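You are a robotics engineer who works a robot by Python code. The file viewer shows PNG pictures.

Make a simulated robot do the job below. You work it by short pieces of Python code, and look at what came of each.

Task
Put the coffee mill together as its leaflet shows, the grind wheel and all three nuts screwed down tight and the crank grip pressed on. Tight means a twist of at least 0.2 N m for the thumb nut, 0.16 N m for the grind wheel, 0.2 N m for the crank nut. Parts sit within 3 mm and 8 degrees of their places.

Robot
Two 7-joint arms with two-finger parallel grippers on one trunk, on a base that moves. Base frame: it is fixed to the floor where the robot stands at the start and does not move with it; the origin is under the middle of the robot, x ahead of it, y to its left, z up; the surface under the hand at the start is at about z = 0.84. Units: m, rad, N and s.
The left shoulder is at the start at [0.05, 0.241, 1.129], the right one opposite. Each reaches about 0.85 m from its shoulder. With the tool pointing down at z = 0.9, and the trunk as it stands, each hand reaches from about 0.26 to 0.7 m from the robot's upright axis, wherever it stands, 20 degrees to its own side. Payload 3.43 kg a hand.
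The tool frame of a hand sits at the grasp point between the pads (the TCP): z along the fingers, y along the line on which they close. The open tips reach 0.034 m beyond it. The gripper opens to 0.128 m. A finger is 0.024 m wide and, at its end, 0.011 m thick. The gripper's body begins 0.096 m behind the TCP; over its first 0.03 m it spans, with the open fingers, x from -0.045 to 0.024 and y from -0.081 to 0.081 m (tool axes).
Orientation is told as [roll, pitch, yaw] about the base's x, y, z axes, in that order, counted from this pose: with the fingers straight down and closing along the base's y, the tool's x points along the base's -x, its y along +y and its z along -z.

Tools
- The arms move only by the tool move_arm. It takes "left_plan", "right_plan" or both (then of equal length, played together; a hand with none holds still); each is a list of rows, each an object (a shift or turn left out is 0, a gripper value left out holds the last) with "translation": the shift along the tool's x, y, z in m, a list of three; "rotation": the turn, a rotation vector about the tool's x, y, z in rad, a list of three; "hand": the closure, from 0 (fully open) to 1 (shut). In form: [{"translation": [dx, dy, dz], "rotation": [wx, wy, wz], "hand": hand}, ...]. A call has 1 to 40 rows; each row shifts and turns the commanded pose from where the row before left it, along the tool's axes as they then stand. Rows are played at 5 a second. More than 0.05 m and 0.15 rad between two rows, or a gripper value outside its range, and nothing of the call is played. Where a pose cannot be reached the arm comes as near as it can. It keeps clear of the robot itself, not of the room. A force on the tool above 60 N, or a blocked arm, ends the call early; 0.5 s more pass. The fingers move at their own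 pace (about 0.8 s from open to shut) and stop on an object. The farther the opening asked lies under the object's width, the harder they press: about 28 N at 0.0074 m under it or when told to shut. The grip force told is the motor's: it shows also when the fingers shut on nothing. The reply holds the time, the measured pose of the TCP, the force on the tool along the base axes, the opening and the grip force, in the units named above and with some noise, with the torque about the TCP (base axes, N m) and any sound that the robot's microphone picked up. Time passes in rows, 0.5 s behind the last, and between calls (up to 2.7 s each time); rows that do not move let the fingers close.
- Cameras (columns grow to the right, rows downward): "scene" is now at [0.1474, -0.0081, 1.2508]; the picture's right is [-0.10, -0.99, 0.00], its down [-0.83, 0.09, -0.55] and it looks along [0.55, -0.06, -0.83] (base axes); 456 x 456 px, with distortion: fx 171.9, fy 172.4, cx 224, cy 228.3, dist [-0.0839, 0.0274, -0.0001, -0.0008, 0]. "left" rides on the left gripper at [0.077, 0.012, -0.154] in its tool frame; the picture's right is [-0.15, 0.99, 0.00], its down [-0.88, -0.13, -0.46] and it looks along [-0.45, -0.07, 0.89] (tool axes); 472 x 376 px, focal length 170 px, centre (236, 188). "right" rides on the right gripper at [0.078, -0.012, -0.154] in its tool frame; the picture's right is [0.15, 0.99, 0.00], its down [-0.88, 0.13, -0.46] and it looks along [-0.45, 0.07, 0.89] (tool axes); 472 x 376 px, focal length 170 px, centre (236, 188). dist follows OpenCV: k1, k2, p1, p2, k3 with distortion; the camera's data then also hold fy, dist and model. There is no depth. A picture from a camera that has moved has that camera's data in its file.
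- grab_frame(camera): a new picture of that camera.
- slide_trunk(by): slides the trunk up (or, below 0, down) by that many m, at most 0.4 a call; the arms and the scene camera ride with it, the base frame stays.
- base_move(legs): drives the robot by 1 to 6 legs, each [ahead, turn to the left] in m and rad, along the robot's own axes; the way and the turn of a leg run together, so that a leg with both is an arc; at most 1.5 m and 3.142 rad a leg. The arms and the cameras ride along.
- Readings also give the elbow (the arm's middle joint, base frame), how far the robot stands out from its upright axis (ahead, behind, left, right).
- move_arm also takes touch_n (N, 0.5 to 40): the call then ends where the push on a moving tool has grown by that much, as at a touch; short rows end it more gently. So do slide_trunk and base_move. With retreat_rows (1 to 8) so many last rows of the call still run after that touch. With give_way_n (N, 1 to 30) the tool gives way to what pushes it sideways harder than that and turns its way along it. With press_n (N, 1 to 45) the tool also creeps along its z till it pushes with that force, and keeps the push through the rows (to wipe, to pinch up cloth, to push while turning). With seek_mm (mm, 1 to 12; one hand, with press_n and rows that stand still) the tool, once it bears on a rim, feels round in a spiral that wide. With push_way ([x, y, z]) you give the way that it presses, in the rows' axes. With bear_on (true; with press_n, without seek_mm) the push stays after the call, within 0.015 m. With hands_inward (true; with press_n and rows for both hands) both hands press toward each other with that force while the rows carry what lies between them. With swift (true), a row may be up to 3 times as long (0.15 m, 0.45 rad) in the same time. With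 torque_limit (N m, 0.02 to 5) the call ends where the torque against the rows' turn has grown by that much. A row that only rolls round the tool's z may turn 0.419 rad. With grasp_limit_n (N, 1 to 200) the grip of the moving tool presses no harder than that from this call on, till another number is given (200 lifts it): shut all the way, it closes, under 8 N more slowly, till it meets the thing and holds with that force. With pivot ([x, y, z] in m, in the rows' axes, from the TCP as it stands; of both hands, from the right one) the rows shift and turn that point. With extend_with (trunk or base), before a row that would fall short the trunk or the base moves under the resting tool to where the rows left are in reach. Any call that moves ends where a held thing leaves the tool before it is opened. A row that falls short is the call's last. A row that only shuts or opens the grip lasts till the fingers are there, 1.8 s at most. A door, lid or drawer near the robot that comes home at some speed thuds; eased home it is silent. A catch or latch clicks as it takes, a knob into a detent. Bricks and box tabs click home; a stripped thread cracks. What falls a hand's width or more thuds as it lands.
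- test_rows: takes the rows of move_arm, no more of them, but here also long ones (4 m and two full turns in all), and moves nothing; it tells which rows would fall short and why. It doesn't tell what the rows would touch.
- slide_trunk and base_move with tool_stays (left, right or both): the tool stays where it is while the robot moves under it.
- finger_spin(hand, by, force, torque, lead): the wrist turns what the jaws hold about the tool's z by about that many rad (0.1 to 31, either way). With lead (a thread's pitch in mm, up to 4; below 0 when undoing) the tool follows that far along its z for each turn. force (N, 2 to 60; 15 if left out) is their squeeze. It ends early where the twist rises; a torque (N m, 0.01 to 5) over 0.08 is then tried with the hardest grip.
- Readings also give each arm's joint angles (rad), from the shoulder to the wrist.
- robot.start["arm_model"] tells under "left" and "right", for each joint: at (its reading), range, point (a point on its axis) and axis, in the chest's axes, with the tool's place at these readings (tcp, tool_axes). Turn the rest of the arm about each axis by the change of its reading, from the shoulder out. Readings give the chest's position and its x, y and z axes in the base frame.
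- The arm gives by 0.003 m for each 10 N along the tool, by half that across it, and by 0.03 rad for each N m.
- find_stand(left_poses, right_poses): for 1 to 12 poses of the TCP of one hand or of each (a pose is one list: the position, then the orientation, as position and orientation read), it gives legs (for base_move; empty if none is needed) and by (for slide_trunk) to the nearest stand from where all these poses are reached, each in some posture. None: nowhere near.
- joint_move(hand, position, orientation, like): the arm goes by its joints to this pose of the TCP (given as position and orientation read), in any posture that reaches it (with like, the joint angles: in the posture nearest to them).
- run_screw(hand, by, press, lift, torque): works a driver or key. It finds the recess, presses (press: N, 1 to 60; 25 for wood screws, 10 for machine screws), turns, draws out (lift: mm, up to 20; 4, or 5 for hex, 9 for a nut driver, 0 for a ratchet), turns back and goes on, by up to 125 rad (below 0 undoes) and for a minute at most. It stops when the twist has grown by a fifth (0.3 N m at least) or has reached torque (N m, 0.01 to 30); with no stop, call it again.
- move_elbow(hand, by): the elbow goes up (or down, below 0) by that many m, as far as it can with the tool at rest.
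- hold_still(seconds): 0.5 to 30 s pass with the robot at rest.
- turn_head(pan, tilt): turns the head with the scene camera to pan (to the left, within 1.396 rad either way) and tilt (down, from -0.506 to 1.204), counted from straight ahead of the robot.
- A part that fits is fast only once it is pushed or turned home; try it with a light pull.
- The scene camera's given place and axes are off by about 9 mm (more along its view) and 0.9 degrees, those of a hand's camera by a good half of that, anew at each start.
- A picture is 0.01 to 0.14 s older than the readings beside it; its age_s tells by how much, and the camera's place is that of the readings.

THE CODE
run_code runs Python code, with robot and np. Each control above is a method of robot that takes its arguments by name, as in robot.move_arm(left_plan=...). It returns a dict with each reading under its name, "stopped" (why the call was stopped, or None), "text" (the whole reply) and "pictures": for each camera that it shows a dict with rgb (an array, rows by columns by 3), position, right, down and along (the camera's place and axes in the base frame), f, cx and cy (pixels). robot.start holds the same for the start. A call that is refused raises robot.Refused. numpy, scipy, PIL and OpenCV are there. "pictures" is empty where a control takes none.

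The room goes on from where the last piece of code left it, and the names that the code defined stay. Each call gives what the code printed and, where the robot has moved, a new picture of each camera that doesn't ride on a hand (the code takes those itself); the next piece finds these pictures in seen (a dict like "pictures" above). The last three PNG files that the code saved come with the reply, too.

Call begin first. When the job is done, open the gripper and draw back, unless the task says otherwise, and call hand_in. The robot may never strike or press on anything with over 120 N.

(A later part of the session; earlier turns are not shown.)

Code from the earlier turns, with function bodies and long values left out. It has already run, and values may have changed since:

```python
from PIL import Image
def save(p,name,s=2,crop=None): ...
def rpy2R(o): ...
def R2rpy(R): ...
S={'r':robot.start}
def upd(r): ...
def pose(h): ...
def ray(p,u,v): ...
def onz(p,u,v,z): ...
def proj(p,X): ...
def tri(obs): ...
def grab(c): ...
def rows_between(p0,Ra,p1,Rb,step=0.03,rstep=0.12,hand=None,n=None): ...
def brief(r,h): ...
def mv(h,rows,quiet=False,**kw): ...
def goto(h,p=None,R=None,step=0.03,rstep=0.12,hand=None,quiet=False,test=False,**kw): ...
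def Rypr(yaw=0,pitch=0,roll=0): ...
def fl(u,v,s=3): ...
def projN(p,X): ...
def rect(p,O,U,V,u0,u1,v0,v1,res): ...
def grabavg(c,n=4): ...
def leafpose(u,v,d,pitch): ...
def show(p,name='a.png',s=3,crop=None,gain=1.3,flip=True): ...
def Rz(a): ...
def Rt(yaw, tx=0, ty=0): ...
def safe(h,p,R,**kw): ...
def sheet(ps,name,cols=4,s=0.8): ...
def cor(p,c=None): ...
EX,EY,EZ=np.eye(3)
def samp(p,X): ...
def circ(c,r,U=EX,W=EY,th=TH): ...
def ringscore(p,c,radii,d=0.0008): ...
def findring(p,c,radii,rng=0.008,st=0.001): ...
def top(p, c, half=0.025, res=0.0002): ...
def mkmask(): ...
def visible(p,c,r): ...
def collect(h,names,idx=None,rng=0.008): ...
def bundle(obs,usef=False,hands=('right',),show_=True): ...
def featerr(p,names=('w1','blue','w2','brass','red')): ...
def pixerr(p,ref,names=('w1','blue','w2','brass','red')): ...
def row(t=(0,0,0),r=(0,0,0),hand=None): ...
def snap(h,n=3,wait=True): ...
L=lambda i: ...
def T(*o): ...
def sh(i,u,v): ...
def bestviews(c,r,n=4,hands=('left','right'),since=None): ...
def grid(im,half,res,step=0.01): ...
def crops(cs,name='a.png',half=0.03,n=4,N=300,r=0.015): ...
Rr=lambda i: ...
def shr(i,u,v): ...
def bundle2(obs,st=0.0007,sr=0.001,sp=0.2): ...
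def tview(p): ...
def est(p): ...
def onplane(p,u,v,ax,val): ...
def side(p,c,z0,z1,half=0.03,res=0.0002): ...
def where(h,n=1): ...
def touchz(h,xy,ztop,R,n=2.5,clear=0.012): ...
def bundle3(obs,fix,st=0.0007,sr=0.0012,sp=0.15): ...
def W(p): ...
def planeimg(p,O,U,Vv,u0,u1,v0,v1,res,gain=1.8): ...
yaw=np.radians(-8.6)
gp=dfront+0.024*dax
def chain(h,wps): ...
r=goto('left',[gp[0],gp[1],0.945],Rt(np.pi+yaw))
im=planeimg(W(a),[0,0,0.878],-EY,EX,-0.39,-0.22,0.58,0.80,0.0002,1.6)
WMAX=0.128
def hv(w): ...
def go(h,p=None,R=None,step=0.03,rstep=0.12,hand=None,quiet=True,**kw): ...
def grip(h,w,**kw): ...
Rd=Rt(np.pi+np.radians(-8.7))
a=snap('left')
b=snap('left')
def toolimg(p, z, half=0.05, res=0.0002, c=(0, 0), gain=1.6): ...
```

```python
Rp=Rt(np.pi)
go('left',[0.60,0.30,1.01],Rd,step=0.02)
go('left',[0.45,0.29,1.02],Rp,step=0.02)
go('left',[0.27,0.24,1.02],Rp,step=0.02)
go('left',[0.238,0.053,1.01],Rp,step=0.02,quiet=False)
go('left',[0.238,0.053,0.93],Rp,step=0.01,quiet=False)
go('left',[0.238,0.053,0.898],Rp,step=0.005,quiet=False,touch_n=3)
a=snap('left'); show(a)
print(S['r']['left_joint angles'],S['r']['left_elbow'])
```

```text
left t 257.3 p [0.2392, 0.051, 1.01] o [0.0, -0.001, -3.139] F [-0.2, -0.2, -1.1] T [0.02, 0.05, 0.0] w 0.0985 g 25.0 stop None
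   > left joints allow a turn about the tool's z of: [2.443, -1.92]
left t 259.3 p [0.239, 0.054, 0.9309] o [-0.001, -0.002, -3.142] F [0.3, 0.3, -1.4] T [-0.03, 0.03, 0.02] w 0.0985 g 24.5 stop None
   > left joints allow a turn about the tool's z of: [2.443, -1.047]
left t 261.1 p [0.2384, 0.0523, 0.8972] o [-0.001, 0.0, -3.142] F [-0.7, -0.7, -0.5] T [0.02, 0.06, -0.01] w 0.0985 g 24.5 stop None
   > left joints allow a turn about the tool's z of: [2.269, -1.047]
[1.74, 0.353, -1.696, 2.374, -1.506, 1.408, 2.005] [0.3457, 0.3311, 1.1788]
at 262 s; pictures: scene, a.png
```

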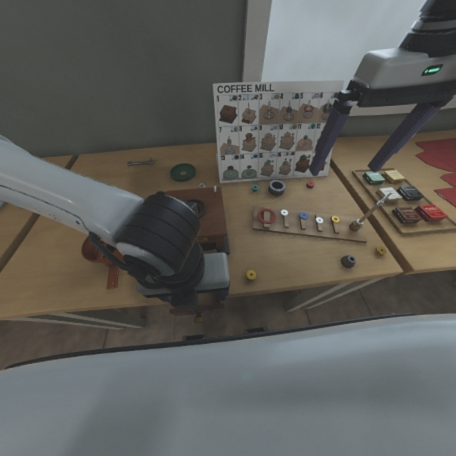

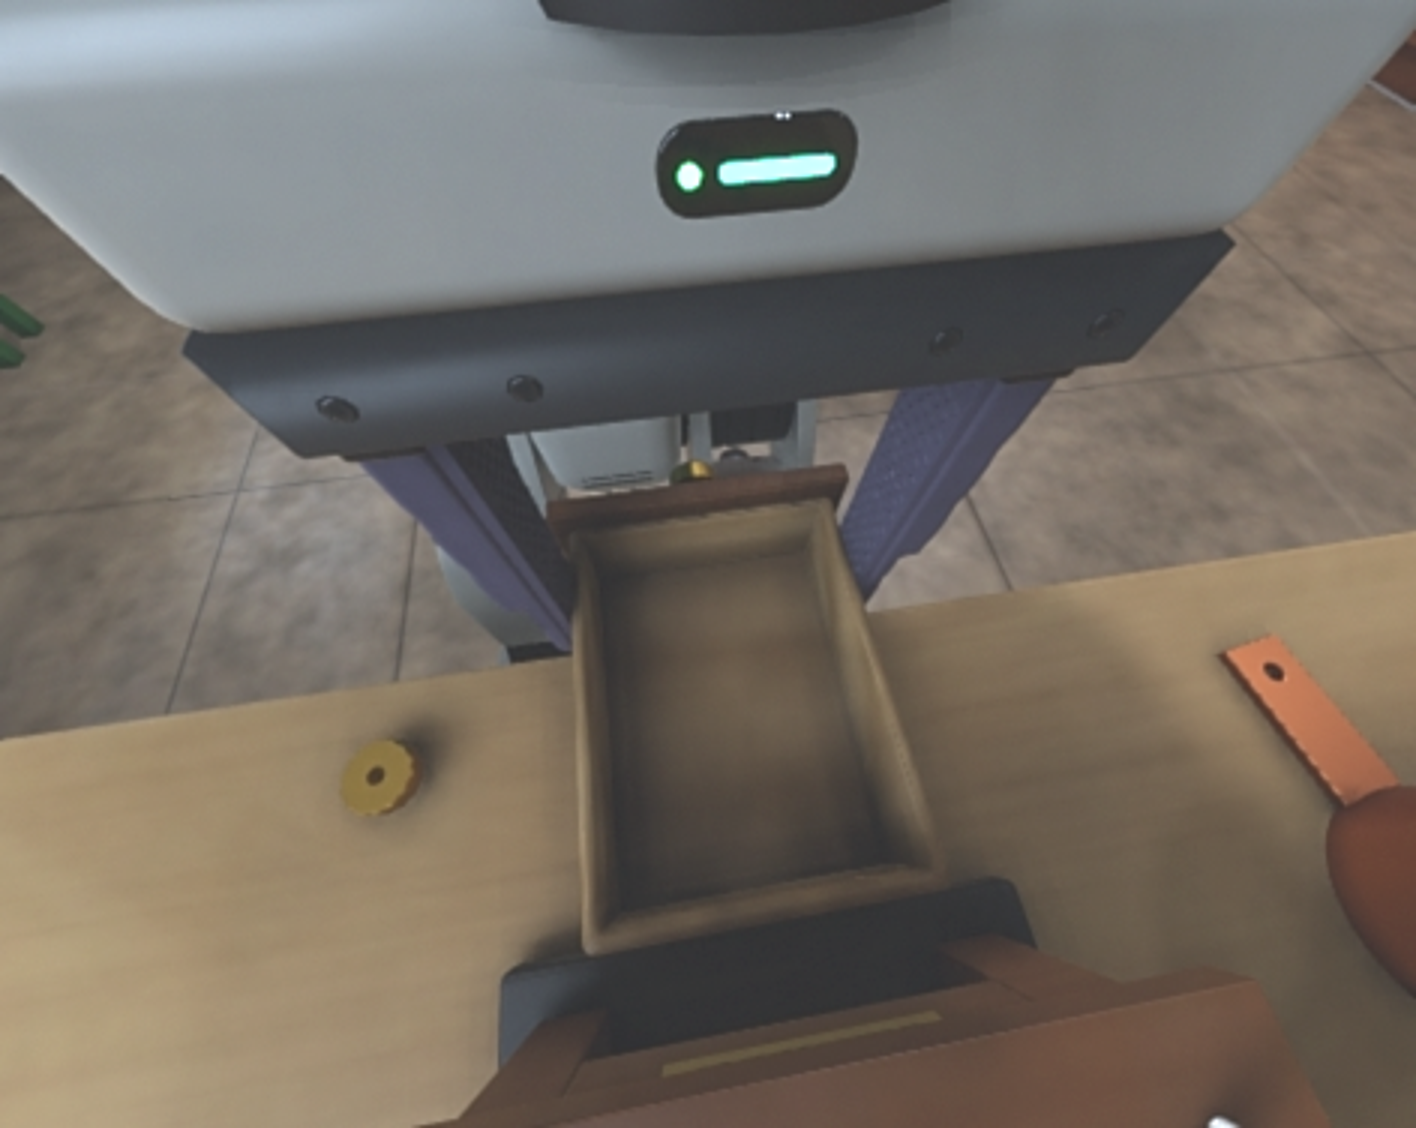

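```python
t=tview(a)
for uv in [(583,1057),(981,976)]: print('top',onplane(t,*fl(*uv),2,0.8975-0.893)*1000)
for uv in [(607,1013),(942,944)]: print('bot',onplane(t,*fl(*uv),2,0.8975-0.852)*1000)
Image.fromarray(toolimg(a,0.0046,0.075,0.00015,(0.09,0),2.2)).save('a.png')
if safe('right',[0.36,-0.16,1.0],Rt(0.6,0,-0.3),quiet=True):
  if safe('right',[0.36,-0.10,0.94],Rt(0.9,0,-0.7),quiet=True):
    b=snap('right'); show(b,'b.png',gain=1.8)
```

```text
top [122.2515  50.6702   4.5   ]
top [122.0407 -48.5086   4.5   ]
bot [124.5588  52.3638  45.5   ]
bot [123.6953 -55.23    45.5   ]
SKIP [0.36, -0.1, 0.94] right hand would fall short: row 4, 5 (row 4: joint 4 at its end (1 is at the shoulder); short by 0.007 m and 0.052 rad; the last pose is in reach with the trunk moved by 0.05 m; with extend_with the robot looks for a place from which the rows are in reach)
at 263 s; pictures: scene, a.png
```

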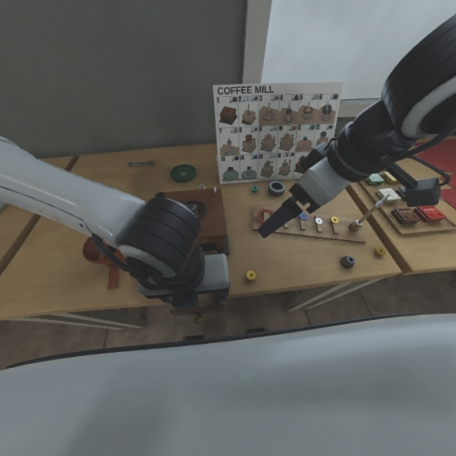

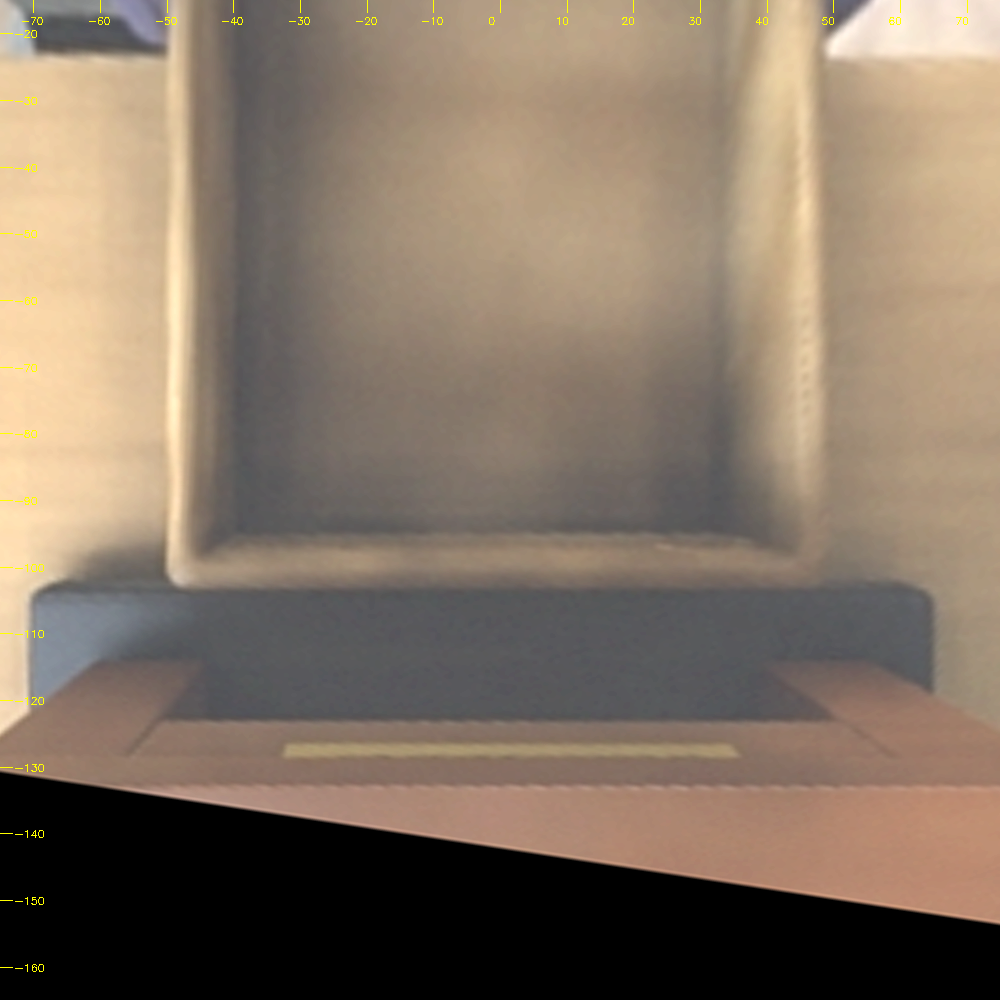

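```python
mv('left',[row([0.004,0,0.0003])]*4,touch_n=3)
print(where('left'))
for p,R in [([0.39,-0.10,0.95],Rt(0.9,0,-0.55)),([0.38,-0.11,0.95],Rt(0.8,0,-0.45))]:
    if safe('right',p,R,quiet=True): break
b=snap('right'); show(b,'b.png',gain=1.8)
a=snap('left')
Image.fromarray(toolimg(a,0.0046,0.075,0.00015,(0.09,0),2.2)).save('a.png')
Image.fromarray(planeimg(W(b),[0,0.003,0],EX,EZ,0.30,0.40,0.83,0.92,0.00012,2.5)).save('c.png')
```

```text
left t 264.6 p [0.2533, 0.0522, 0.8972] o [-0.001, -0.002, -3.142] F [-0.4, 1.2, -1.1] T [0.0, 0.02, 0.01] w 0.0985 g 24.5 stop None
   > left joints allow a turn about the tool's z of: [4.887, -1.047]
(array([0.2535, 0.0516, 0.8966]), array([[ 1.    ,  0.0002, -0.0019],
       [ 0.0002, -1.    ,  0.0002],
       [-0.0019, -0.0002, -1.    ]]))
at 267 s; pictures: scene, b.png, a.png, c.png
```

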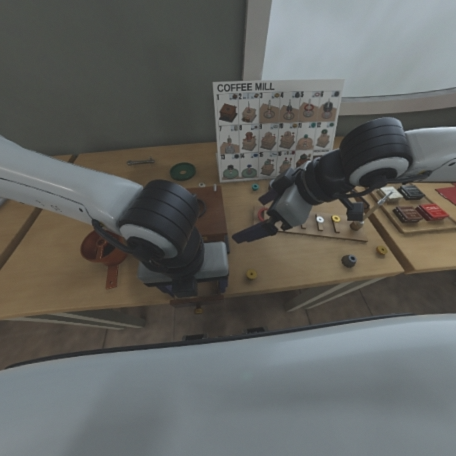

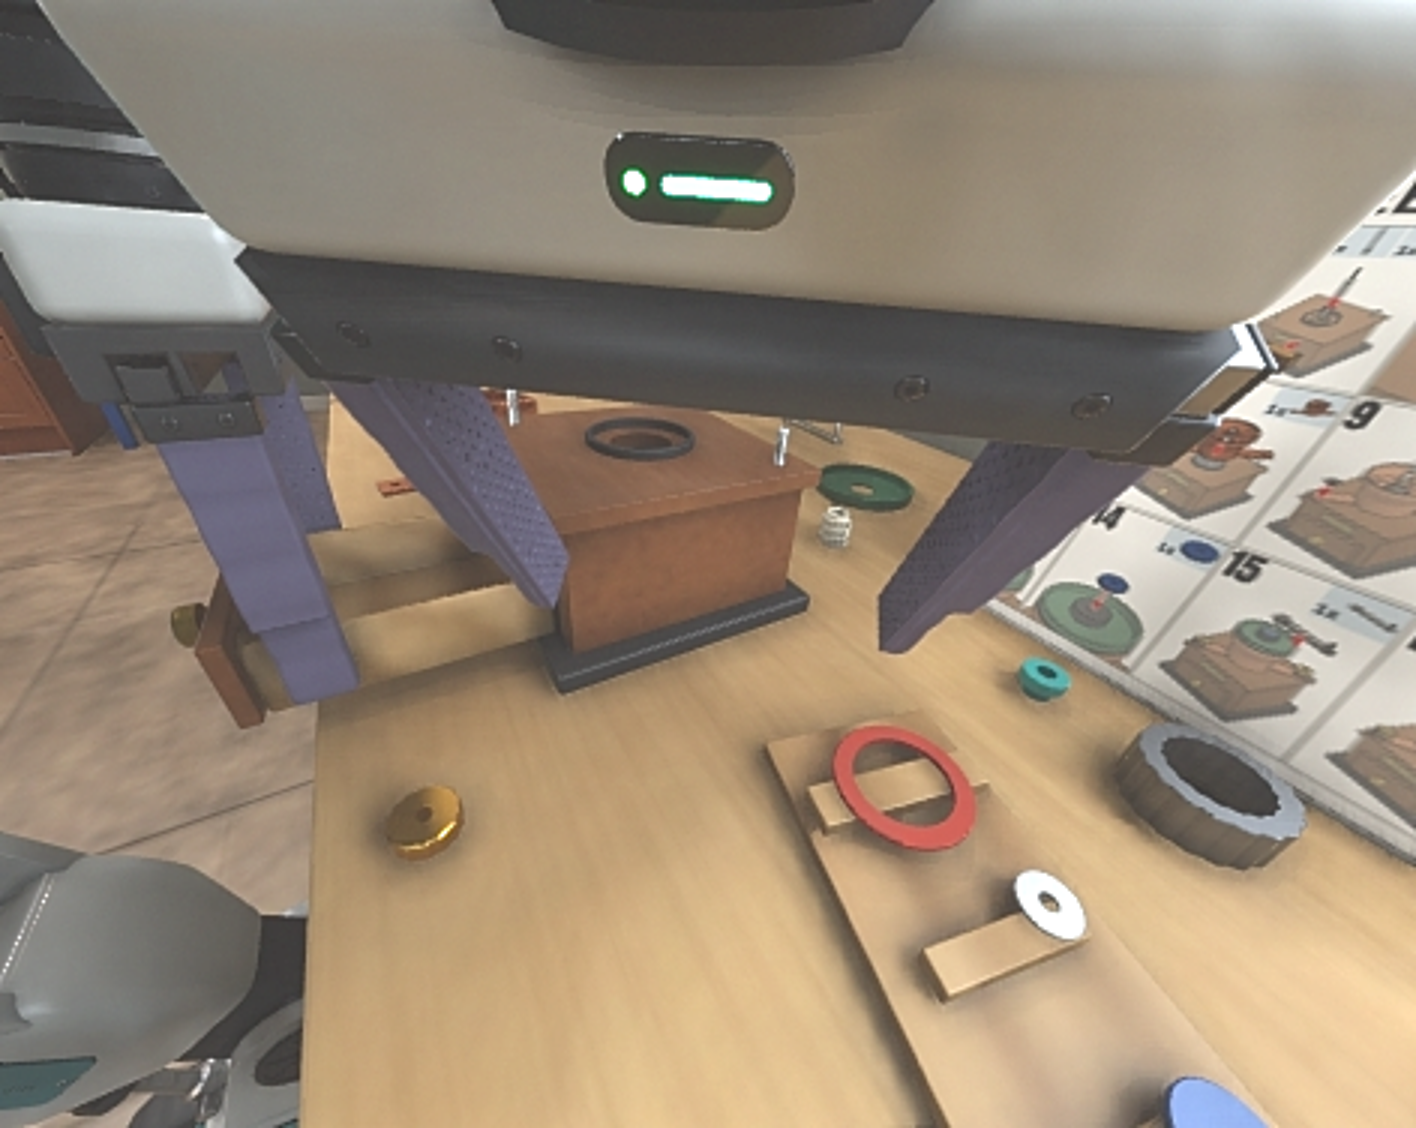

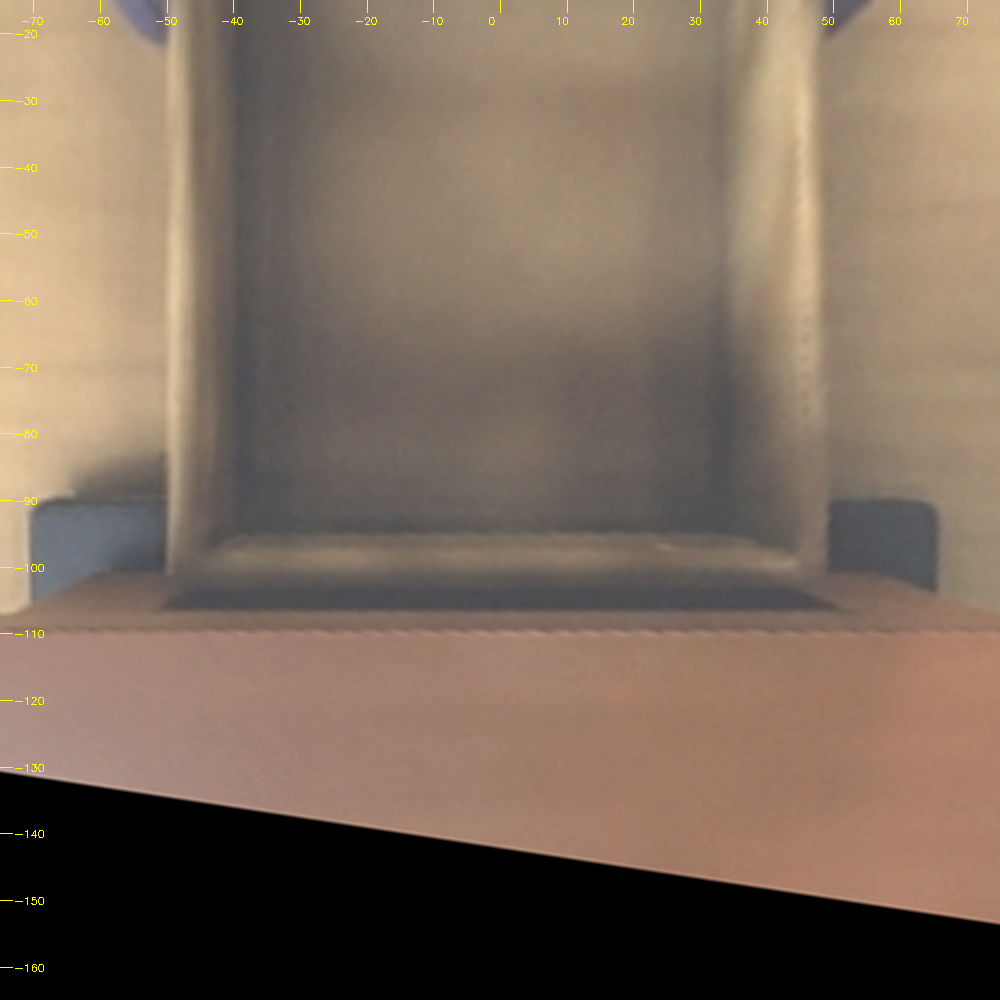

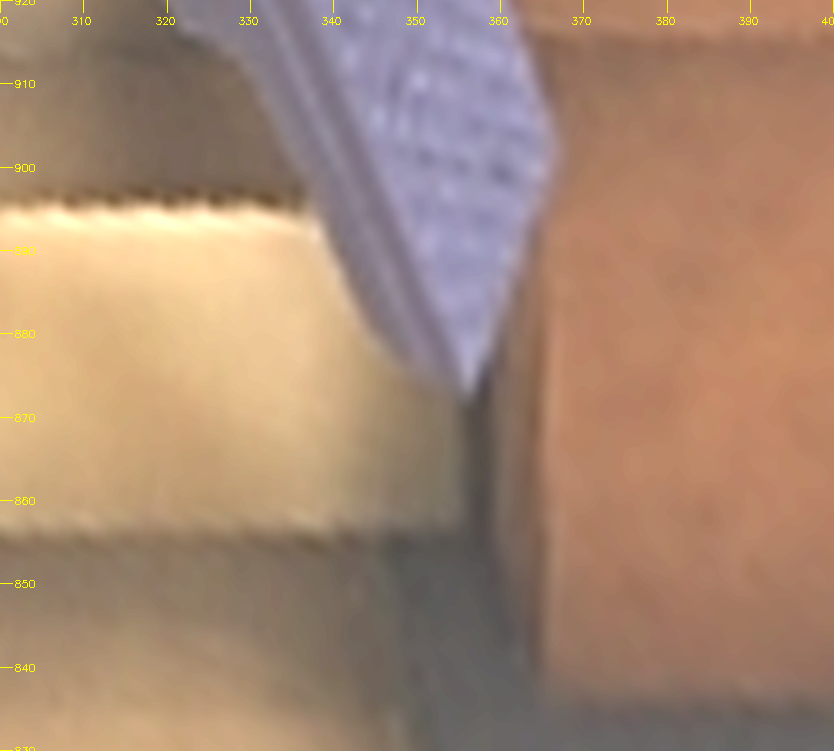

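```python
mv('right',[row([0,0.012,-0.01])]*2,quiet=True)
mv('left',[row([0,-0.0007,0.0015])],touch_n=3)
r=mv('left',[row([0.002,0,0])]*8,touch_n=3)
print(where('left')[0])
b=snap('right'); a=snap('left')
Image.fromarray(toolimg(a,0.0046,0.075,0.00015,(0.09,0),2.2)).save('a.png')
Image.fromarray(planeimg(W(b),[0,0.003,0],EX,EZ,0.25,0.40,0.83,0.92,0.00012,2.0)).save('c.png')
```

```text
left t 268.0 p [0.2534, 0.0529, 0.8958] o [0.004, 0.007, 3.14] F [-0.9, -1.7, 0.7] T [0.01, -0.16, 0.01] w 0.0985 g 24.7 stop None
   > left joints allow a turn about the tool's z of: [4.887, -1.047]
left t 269.1 p [0.2552, 0.0529, 0.8963] o [0.003, 0.003, -3.14] F [0.0, 0.5, -0.3] T [-0.03, -0.05, 0.07] w 0.0985 g 24.9 stop stopped in row 3 (left hand): the force on the tool changed by as much as was asked; the commanded pose now lies on the row's line, as far along as the tool got
   > left joints allow a turn about the tool's z of: [4.887, -1.047]
   > stopped in row 3 (left hand): the force on the tool changed by as much as was asked; the commanded pose now lies on the row's line, as far along as the tool got
[0.2548 0.0529 0.8958]
at 270 s; pictures: scene, a.png, c.png
```

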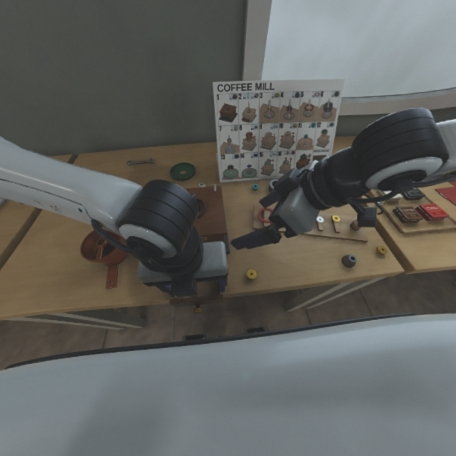

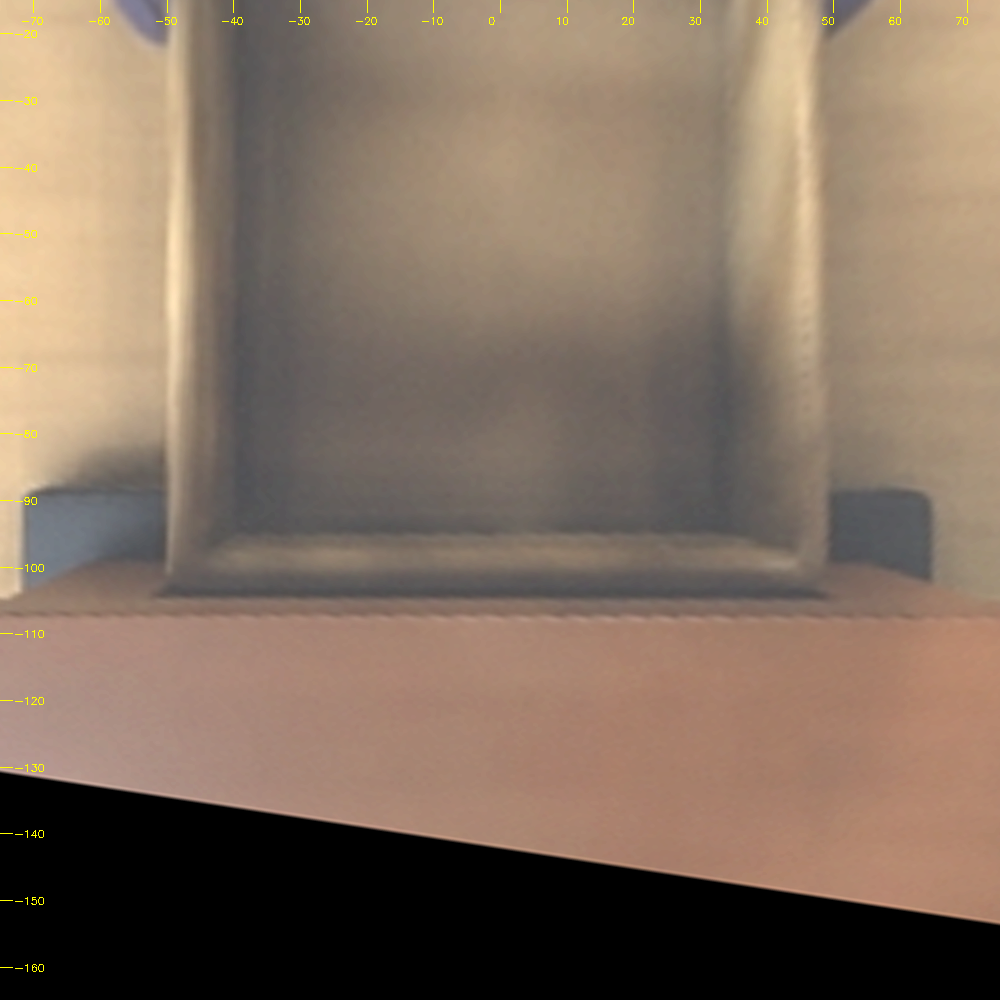

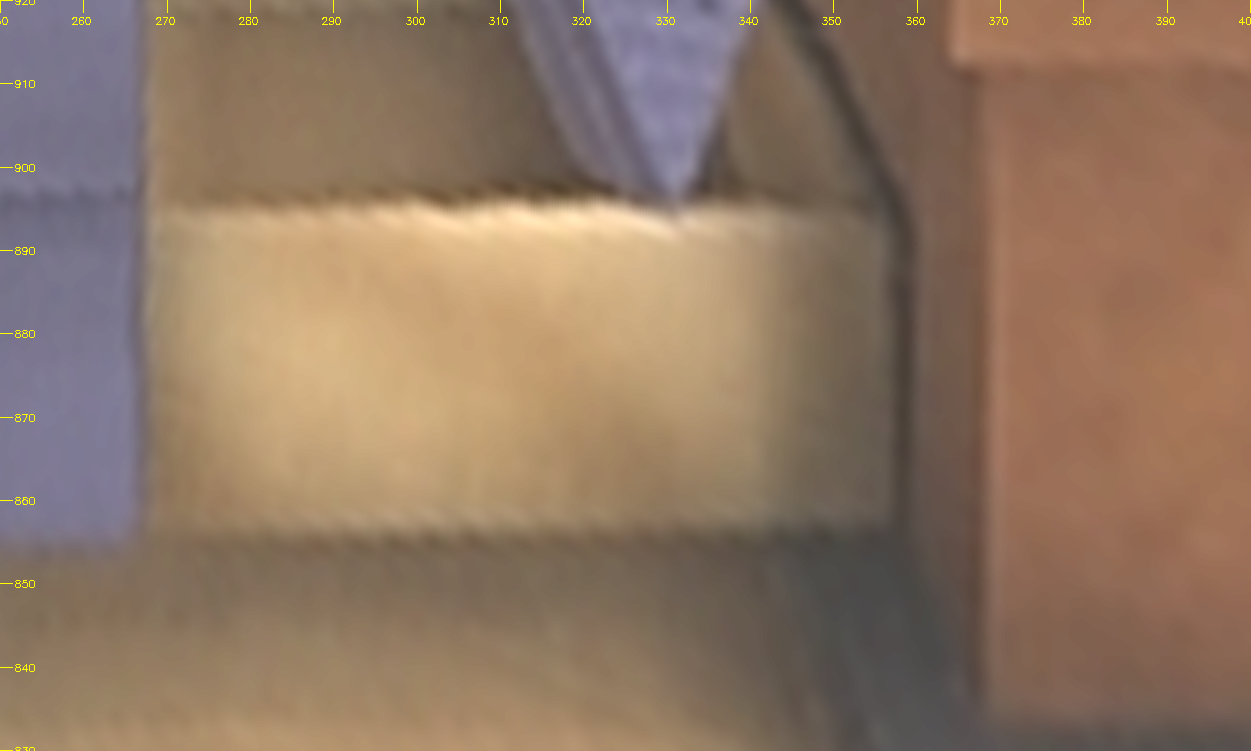

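```python
def feel(h,t=1.0):
    r=upd(robot.hold_still(seconds=t)); return np.array(r[h+'_contact_force']),np.array(r[h+'_torque'])
mv('left',[row([-0.003,0,-0.0005])],quiet=True)
print(feel('left'))
mv('left',[row([0,0.0008,0])],quiet=True)
print(feel('left'),where('left')[0])
r=mv('left',[row([0.001,0,0])]*14,touch_n=3)
print(feel('left'),where('left')[0])
a=snap('left')
Image.fromarray(toolimg(a,0.0046,0.075,0.00015,(0.09,0),2.2)).save('a.png')
```

```text
(array([ 0.5,  0.4, -0.1]), array([-0.04, -0.13, -0.04]))
(array([ 0.4,  0. , -1.5]), array([ 0.01, -0.02,  0.02])) [0.2521 0.0521 0.8964]
left t 274.5 p [0.2546, 0.0526, 0.8952] o [0.003, 0.003, -3.14] F [0.9, 0.3, -1.0] T [-0.04, -0.14, 0.05] w 0.0985 g 24.6 stop stopped in row 4 (left hand): the force on the tool changed by as much as was asked; the commanded pose now lies on the row's line, as far along as the tool got
   > left joints allow a turn about the tool's z of: [4.887, -1.047]
   > stopped in row 4 (left hand): the force on the tool changed by as much as was asked; the commanded pose now lies on the row's line, as far along as the tool got
(array([ 1. ,  0.4, -0.9]), array([-0.03, -0.09,  0.05])) [0.2542 0.0529 0.8957]
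at 276 s; pictures: scene, a.png
```

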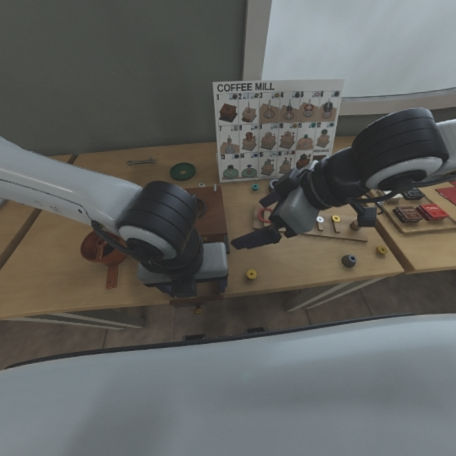

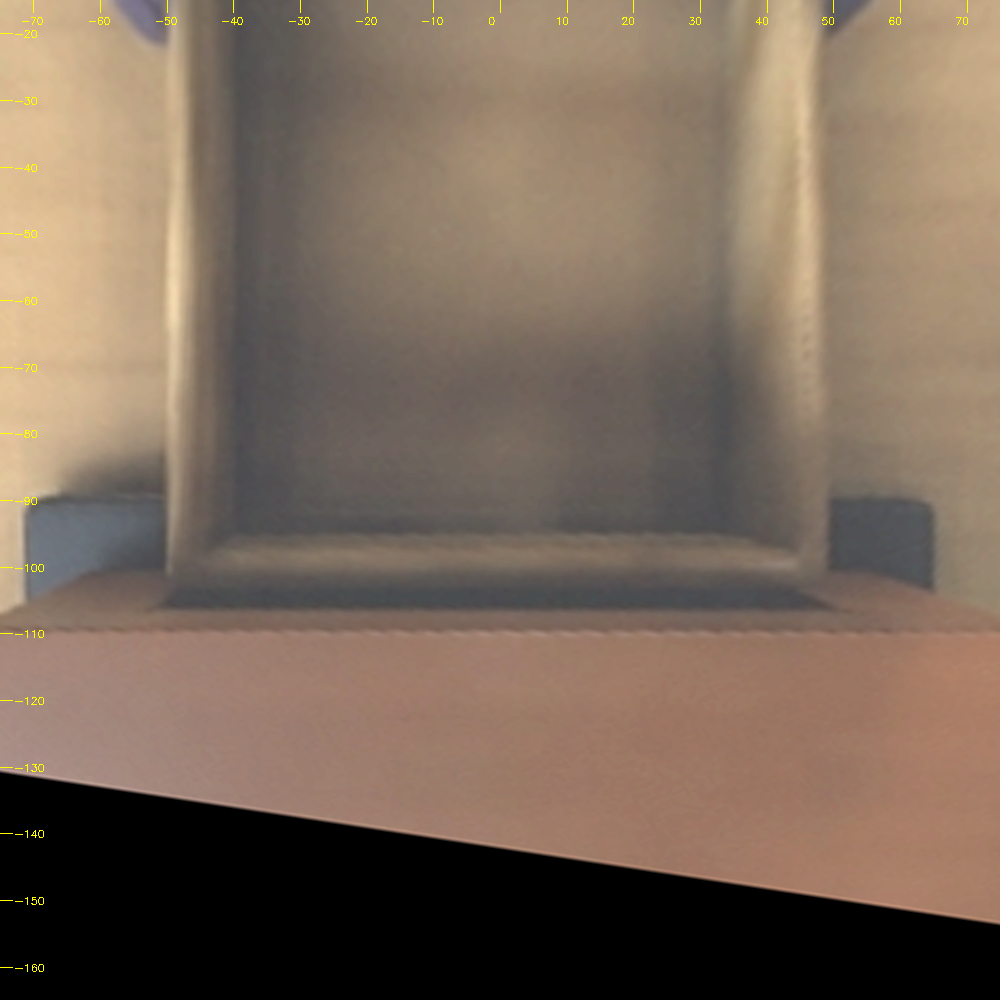

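```python
mv('left',[row([0,0.0003,-0.0015])],quiet=True)
print(feel('left'),where('left')[0])
r=mv('left',[row([0.0015,0,0])]*10,touch_n=3.5)
print(feel('left'),where('left')[0])
a=snap('left')
Image.fromarray(toolimg(a,0.0046,0.075,0.00015,(0.09,0),2.2)).save('a.png')
```

```text
(array([ 0.4,  0.7, -1.2]), array([0.  , 0.04, 0.01])) [0.2536 0.0519 0.8977]
left t 280.1 p [0.2689, 0.0526, 0.8965] o [0.001, -0.001, -3.142] F [-0.7, 0.2, -1.6] T [-0.04, 0.04, 0.02] w 0.0985 g 24.6 stop None
   > left joints allow a turn about the tool's z of: [4.887, -1.047]
(array([ 0.4,  0.6, -1.3]), array([0.  , 0.05, 0.03])) [0.2685 0.0527 0.8965]
at 282 s; pictures: scene, a.png
```

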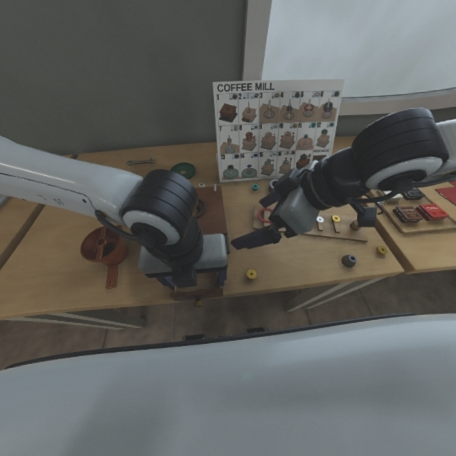

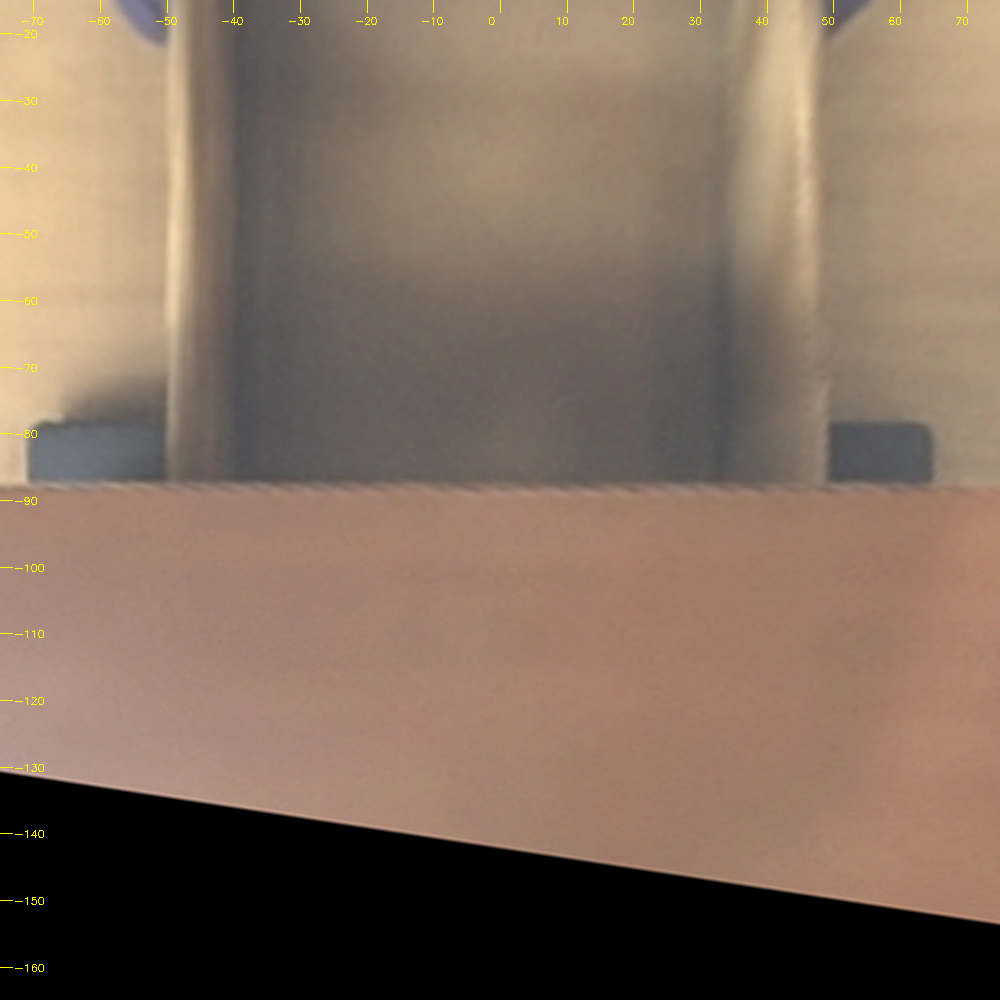

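```python
mv('right',[row([0,0,-0.02])]*2,quiet=True)
for k in range(3):
    r=mv('left',[row([0.0022,0,0])]*10,touch_n=4)
    print(feel('left'),where('left')[0])
    if r['stopped']: break
b=snap('right'); show(b,'b.png',gain=1.6)
```

```text
left t 284.8 p [0.2898, 0.054, 0.898] o [0.001, -0.001, -3.141] F [0.4, 0.5, -0.8] T [0.04, 0.06, 0.01] w 0.0985 g 25.0 stop None
   > left joints allow a turn about the tool's z of: [4.712, -1.222]
(array([-0.2,  0. , -0.6]), array([ 0.  ,  0.01, -0.01])) [0.2897 0.0528 0.8975]
left t 288.3 p [0.3123, 0.0527, 0.8972] o [0.001, -0.001, -3.142] F [-0.1, 1.2, -1.0] T [0.02, 0.04, 0.0] w 0.0985 g 24.3 stop None
   > left joints allow a turn about the tool's z of: [4.712, -1.222]
(array([ 0.2, -0.7, -2.2]), array([ 0.01,  0.04, -0.01])) [0.3121 0.052  0.8982]
left t 291.8 p [0.3357, 0.0526, 0.8976] o [0.001, -0.001, -3.141] F [0.5, -0.5, -1.2] T [0.01, 0.02, 0.01] w 0.0985 g 23.8 stop None
   > left joints allow a turn about the tool's z of: [4.538, -1.396]
(array([ 0.1,  0.5, -1.8]), array([-0.01,  0.02,  0.  ])) [0.3351 0.0527 0.897 ]
at 293 s; pictures: scene, b.png
```

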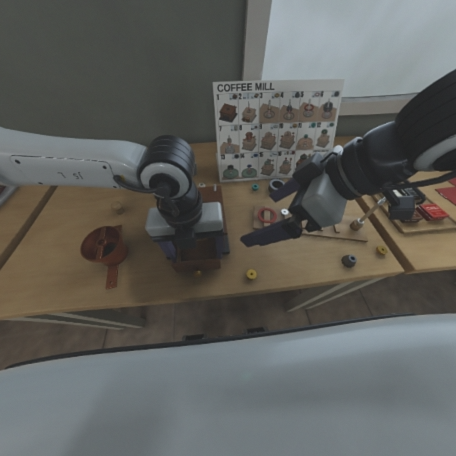

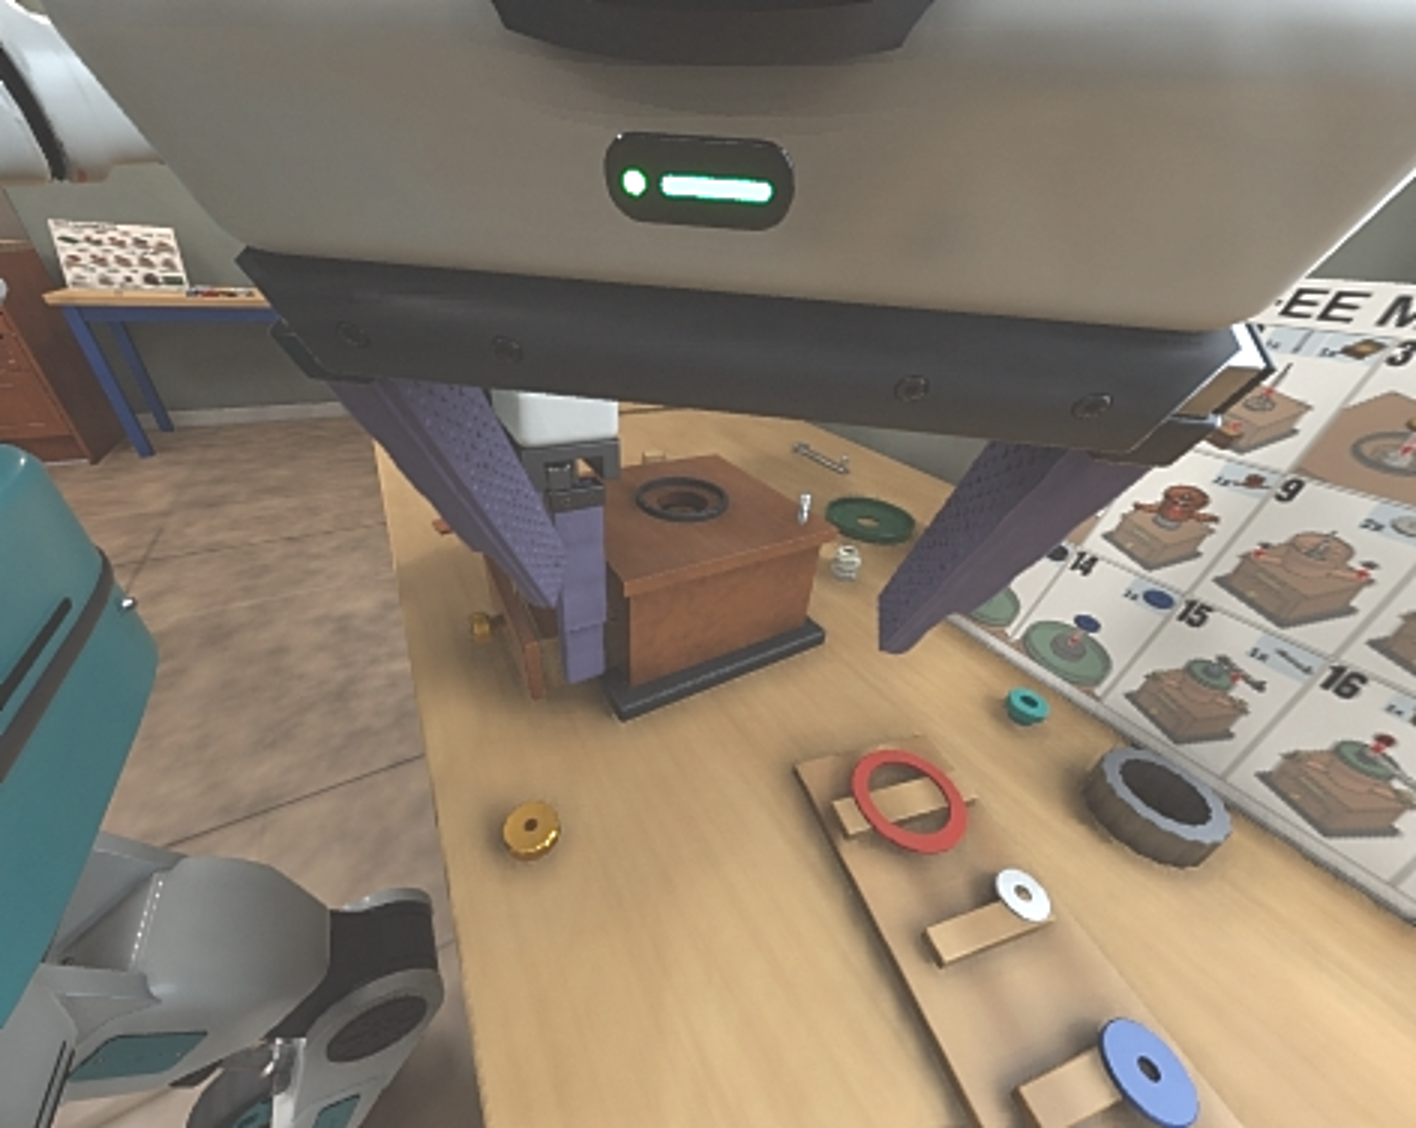

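```python
grip('left',0.122,quiet=True)
mv('left',[row([-0.002,0,-0.02])]+[row([-0.001,0,-0.02])]*3,quiet=True)
a=snap('left'); show(a)
go('left',[0.252,0.053,0.96],Rp,hand=hv(0.003))
go('left',[0.252,0.053,0.893],Rp,step=0.008,touch_n=3,quiet=False)
a=snap('left'); show(a,'b.png')
```

```text
left t 300.3 p [0.2547, 0.0539, 0.8943] o [0.003, -0.006, 3.14] F [-0.9, 0.0, 0.4] T [-0.02, -0.01, -0.02] w 0.003 g 0.1 stop None
   > left joints allow a turn about the tool's z of: [4.887, -1.047]
at 301 s; pictures: scene, a.png, b.png
```

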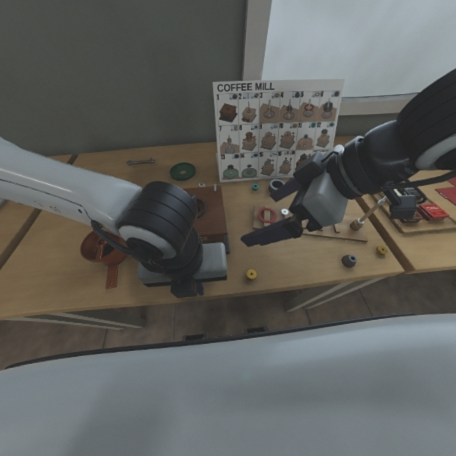

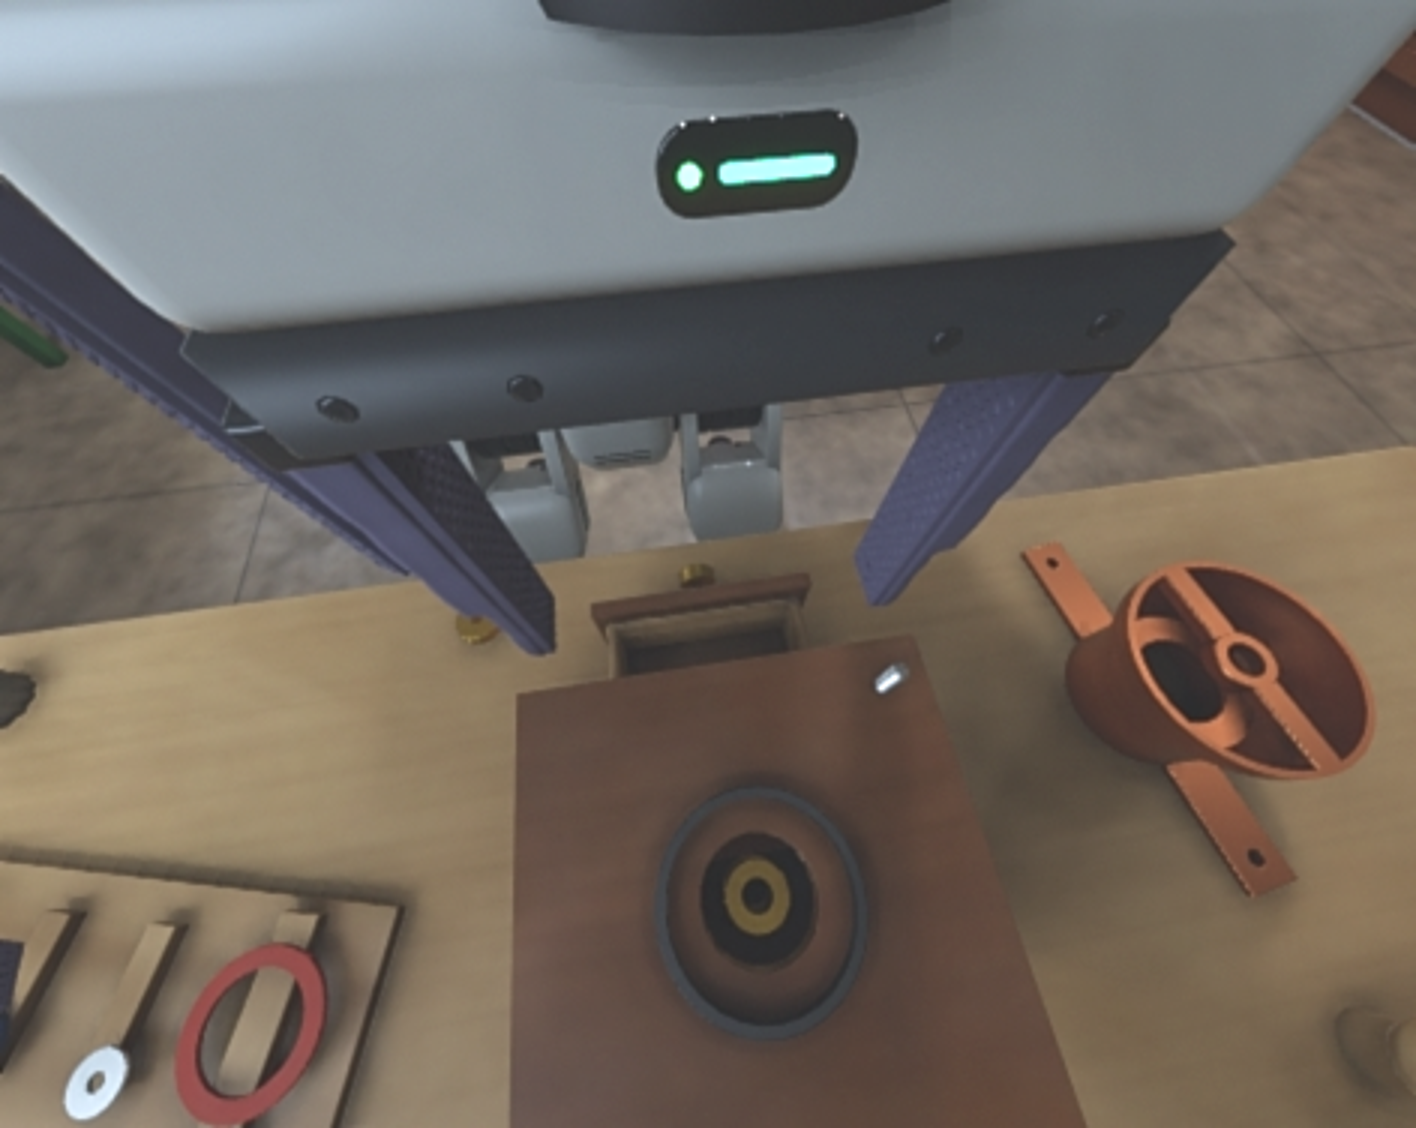

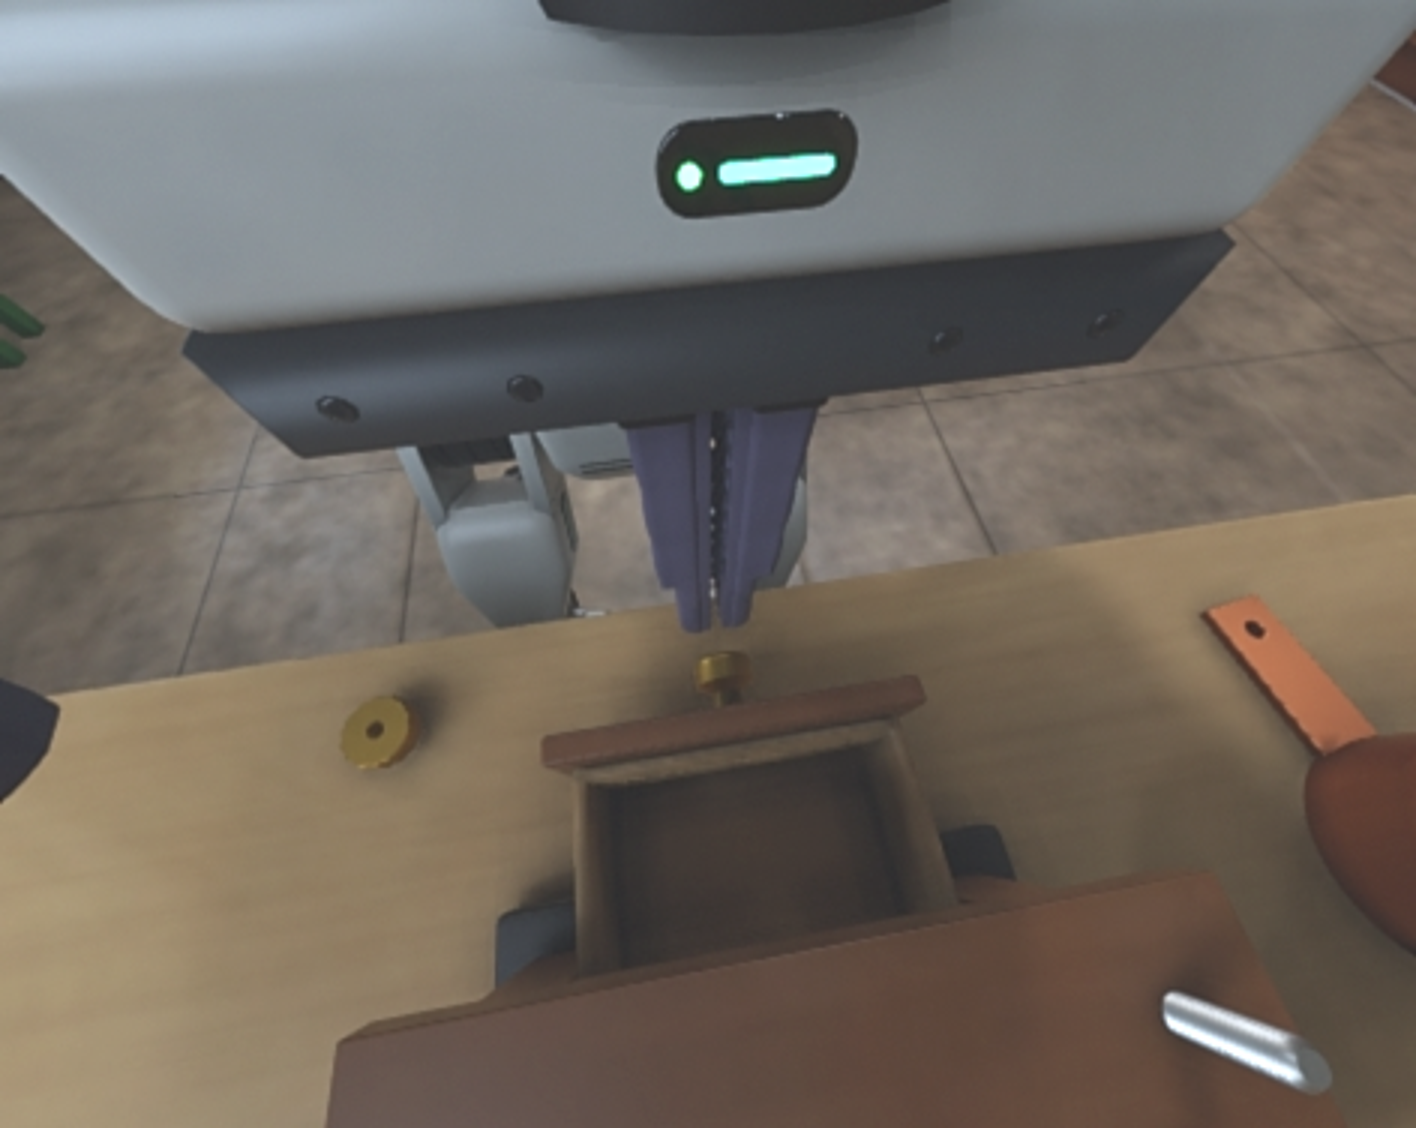

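```python
r=mv('left',[row([0.003,0,0])]*17,touch_n=3.5)
print(where('left')[0])
if not r['stopped']:
    r=mv('left',[row([0.001,0,0])]*18,touch_n=3.5)
    print(feel('left'),where('left')[0])
mv('left',[row([-0.01,0,0])]*2,quiet=True)
b=snap('right'); show(b,'b.png',gain=1.6)
go('left',[0.26,0.053,0.93],Rp)
a=snap('left'); show(a,gain=1.7)
```

```text
left t 304.3 p [0.292, 0.0535, 0.8938] o [0.003, -0.006, 3.14] F [0.7, 0.0, -0.8] T [0.05, 0.03, 0.0] w 0.003 g 0.2 stop stopped in row 15 (left hand): the force on the tool changed by as much as was asked; the commanded pose now lies on the row's line, as far along as the tool got
   > left joints allow a turn about the tool's z of: [4.712, -1.222]
   > stopped in row 15 (left hand): the force on the tool changed by as much as was asked; the commanded pose now lies on the row's line, as far along as the tool got
[0.2921 0.0533 0.8932]
at 307 s; pictures: scene, b.png, a.png
```

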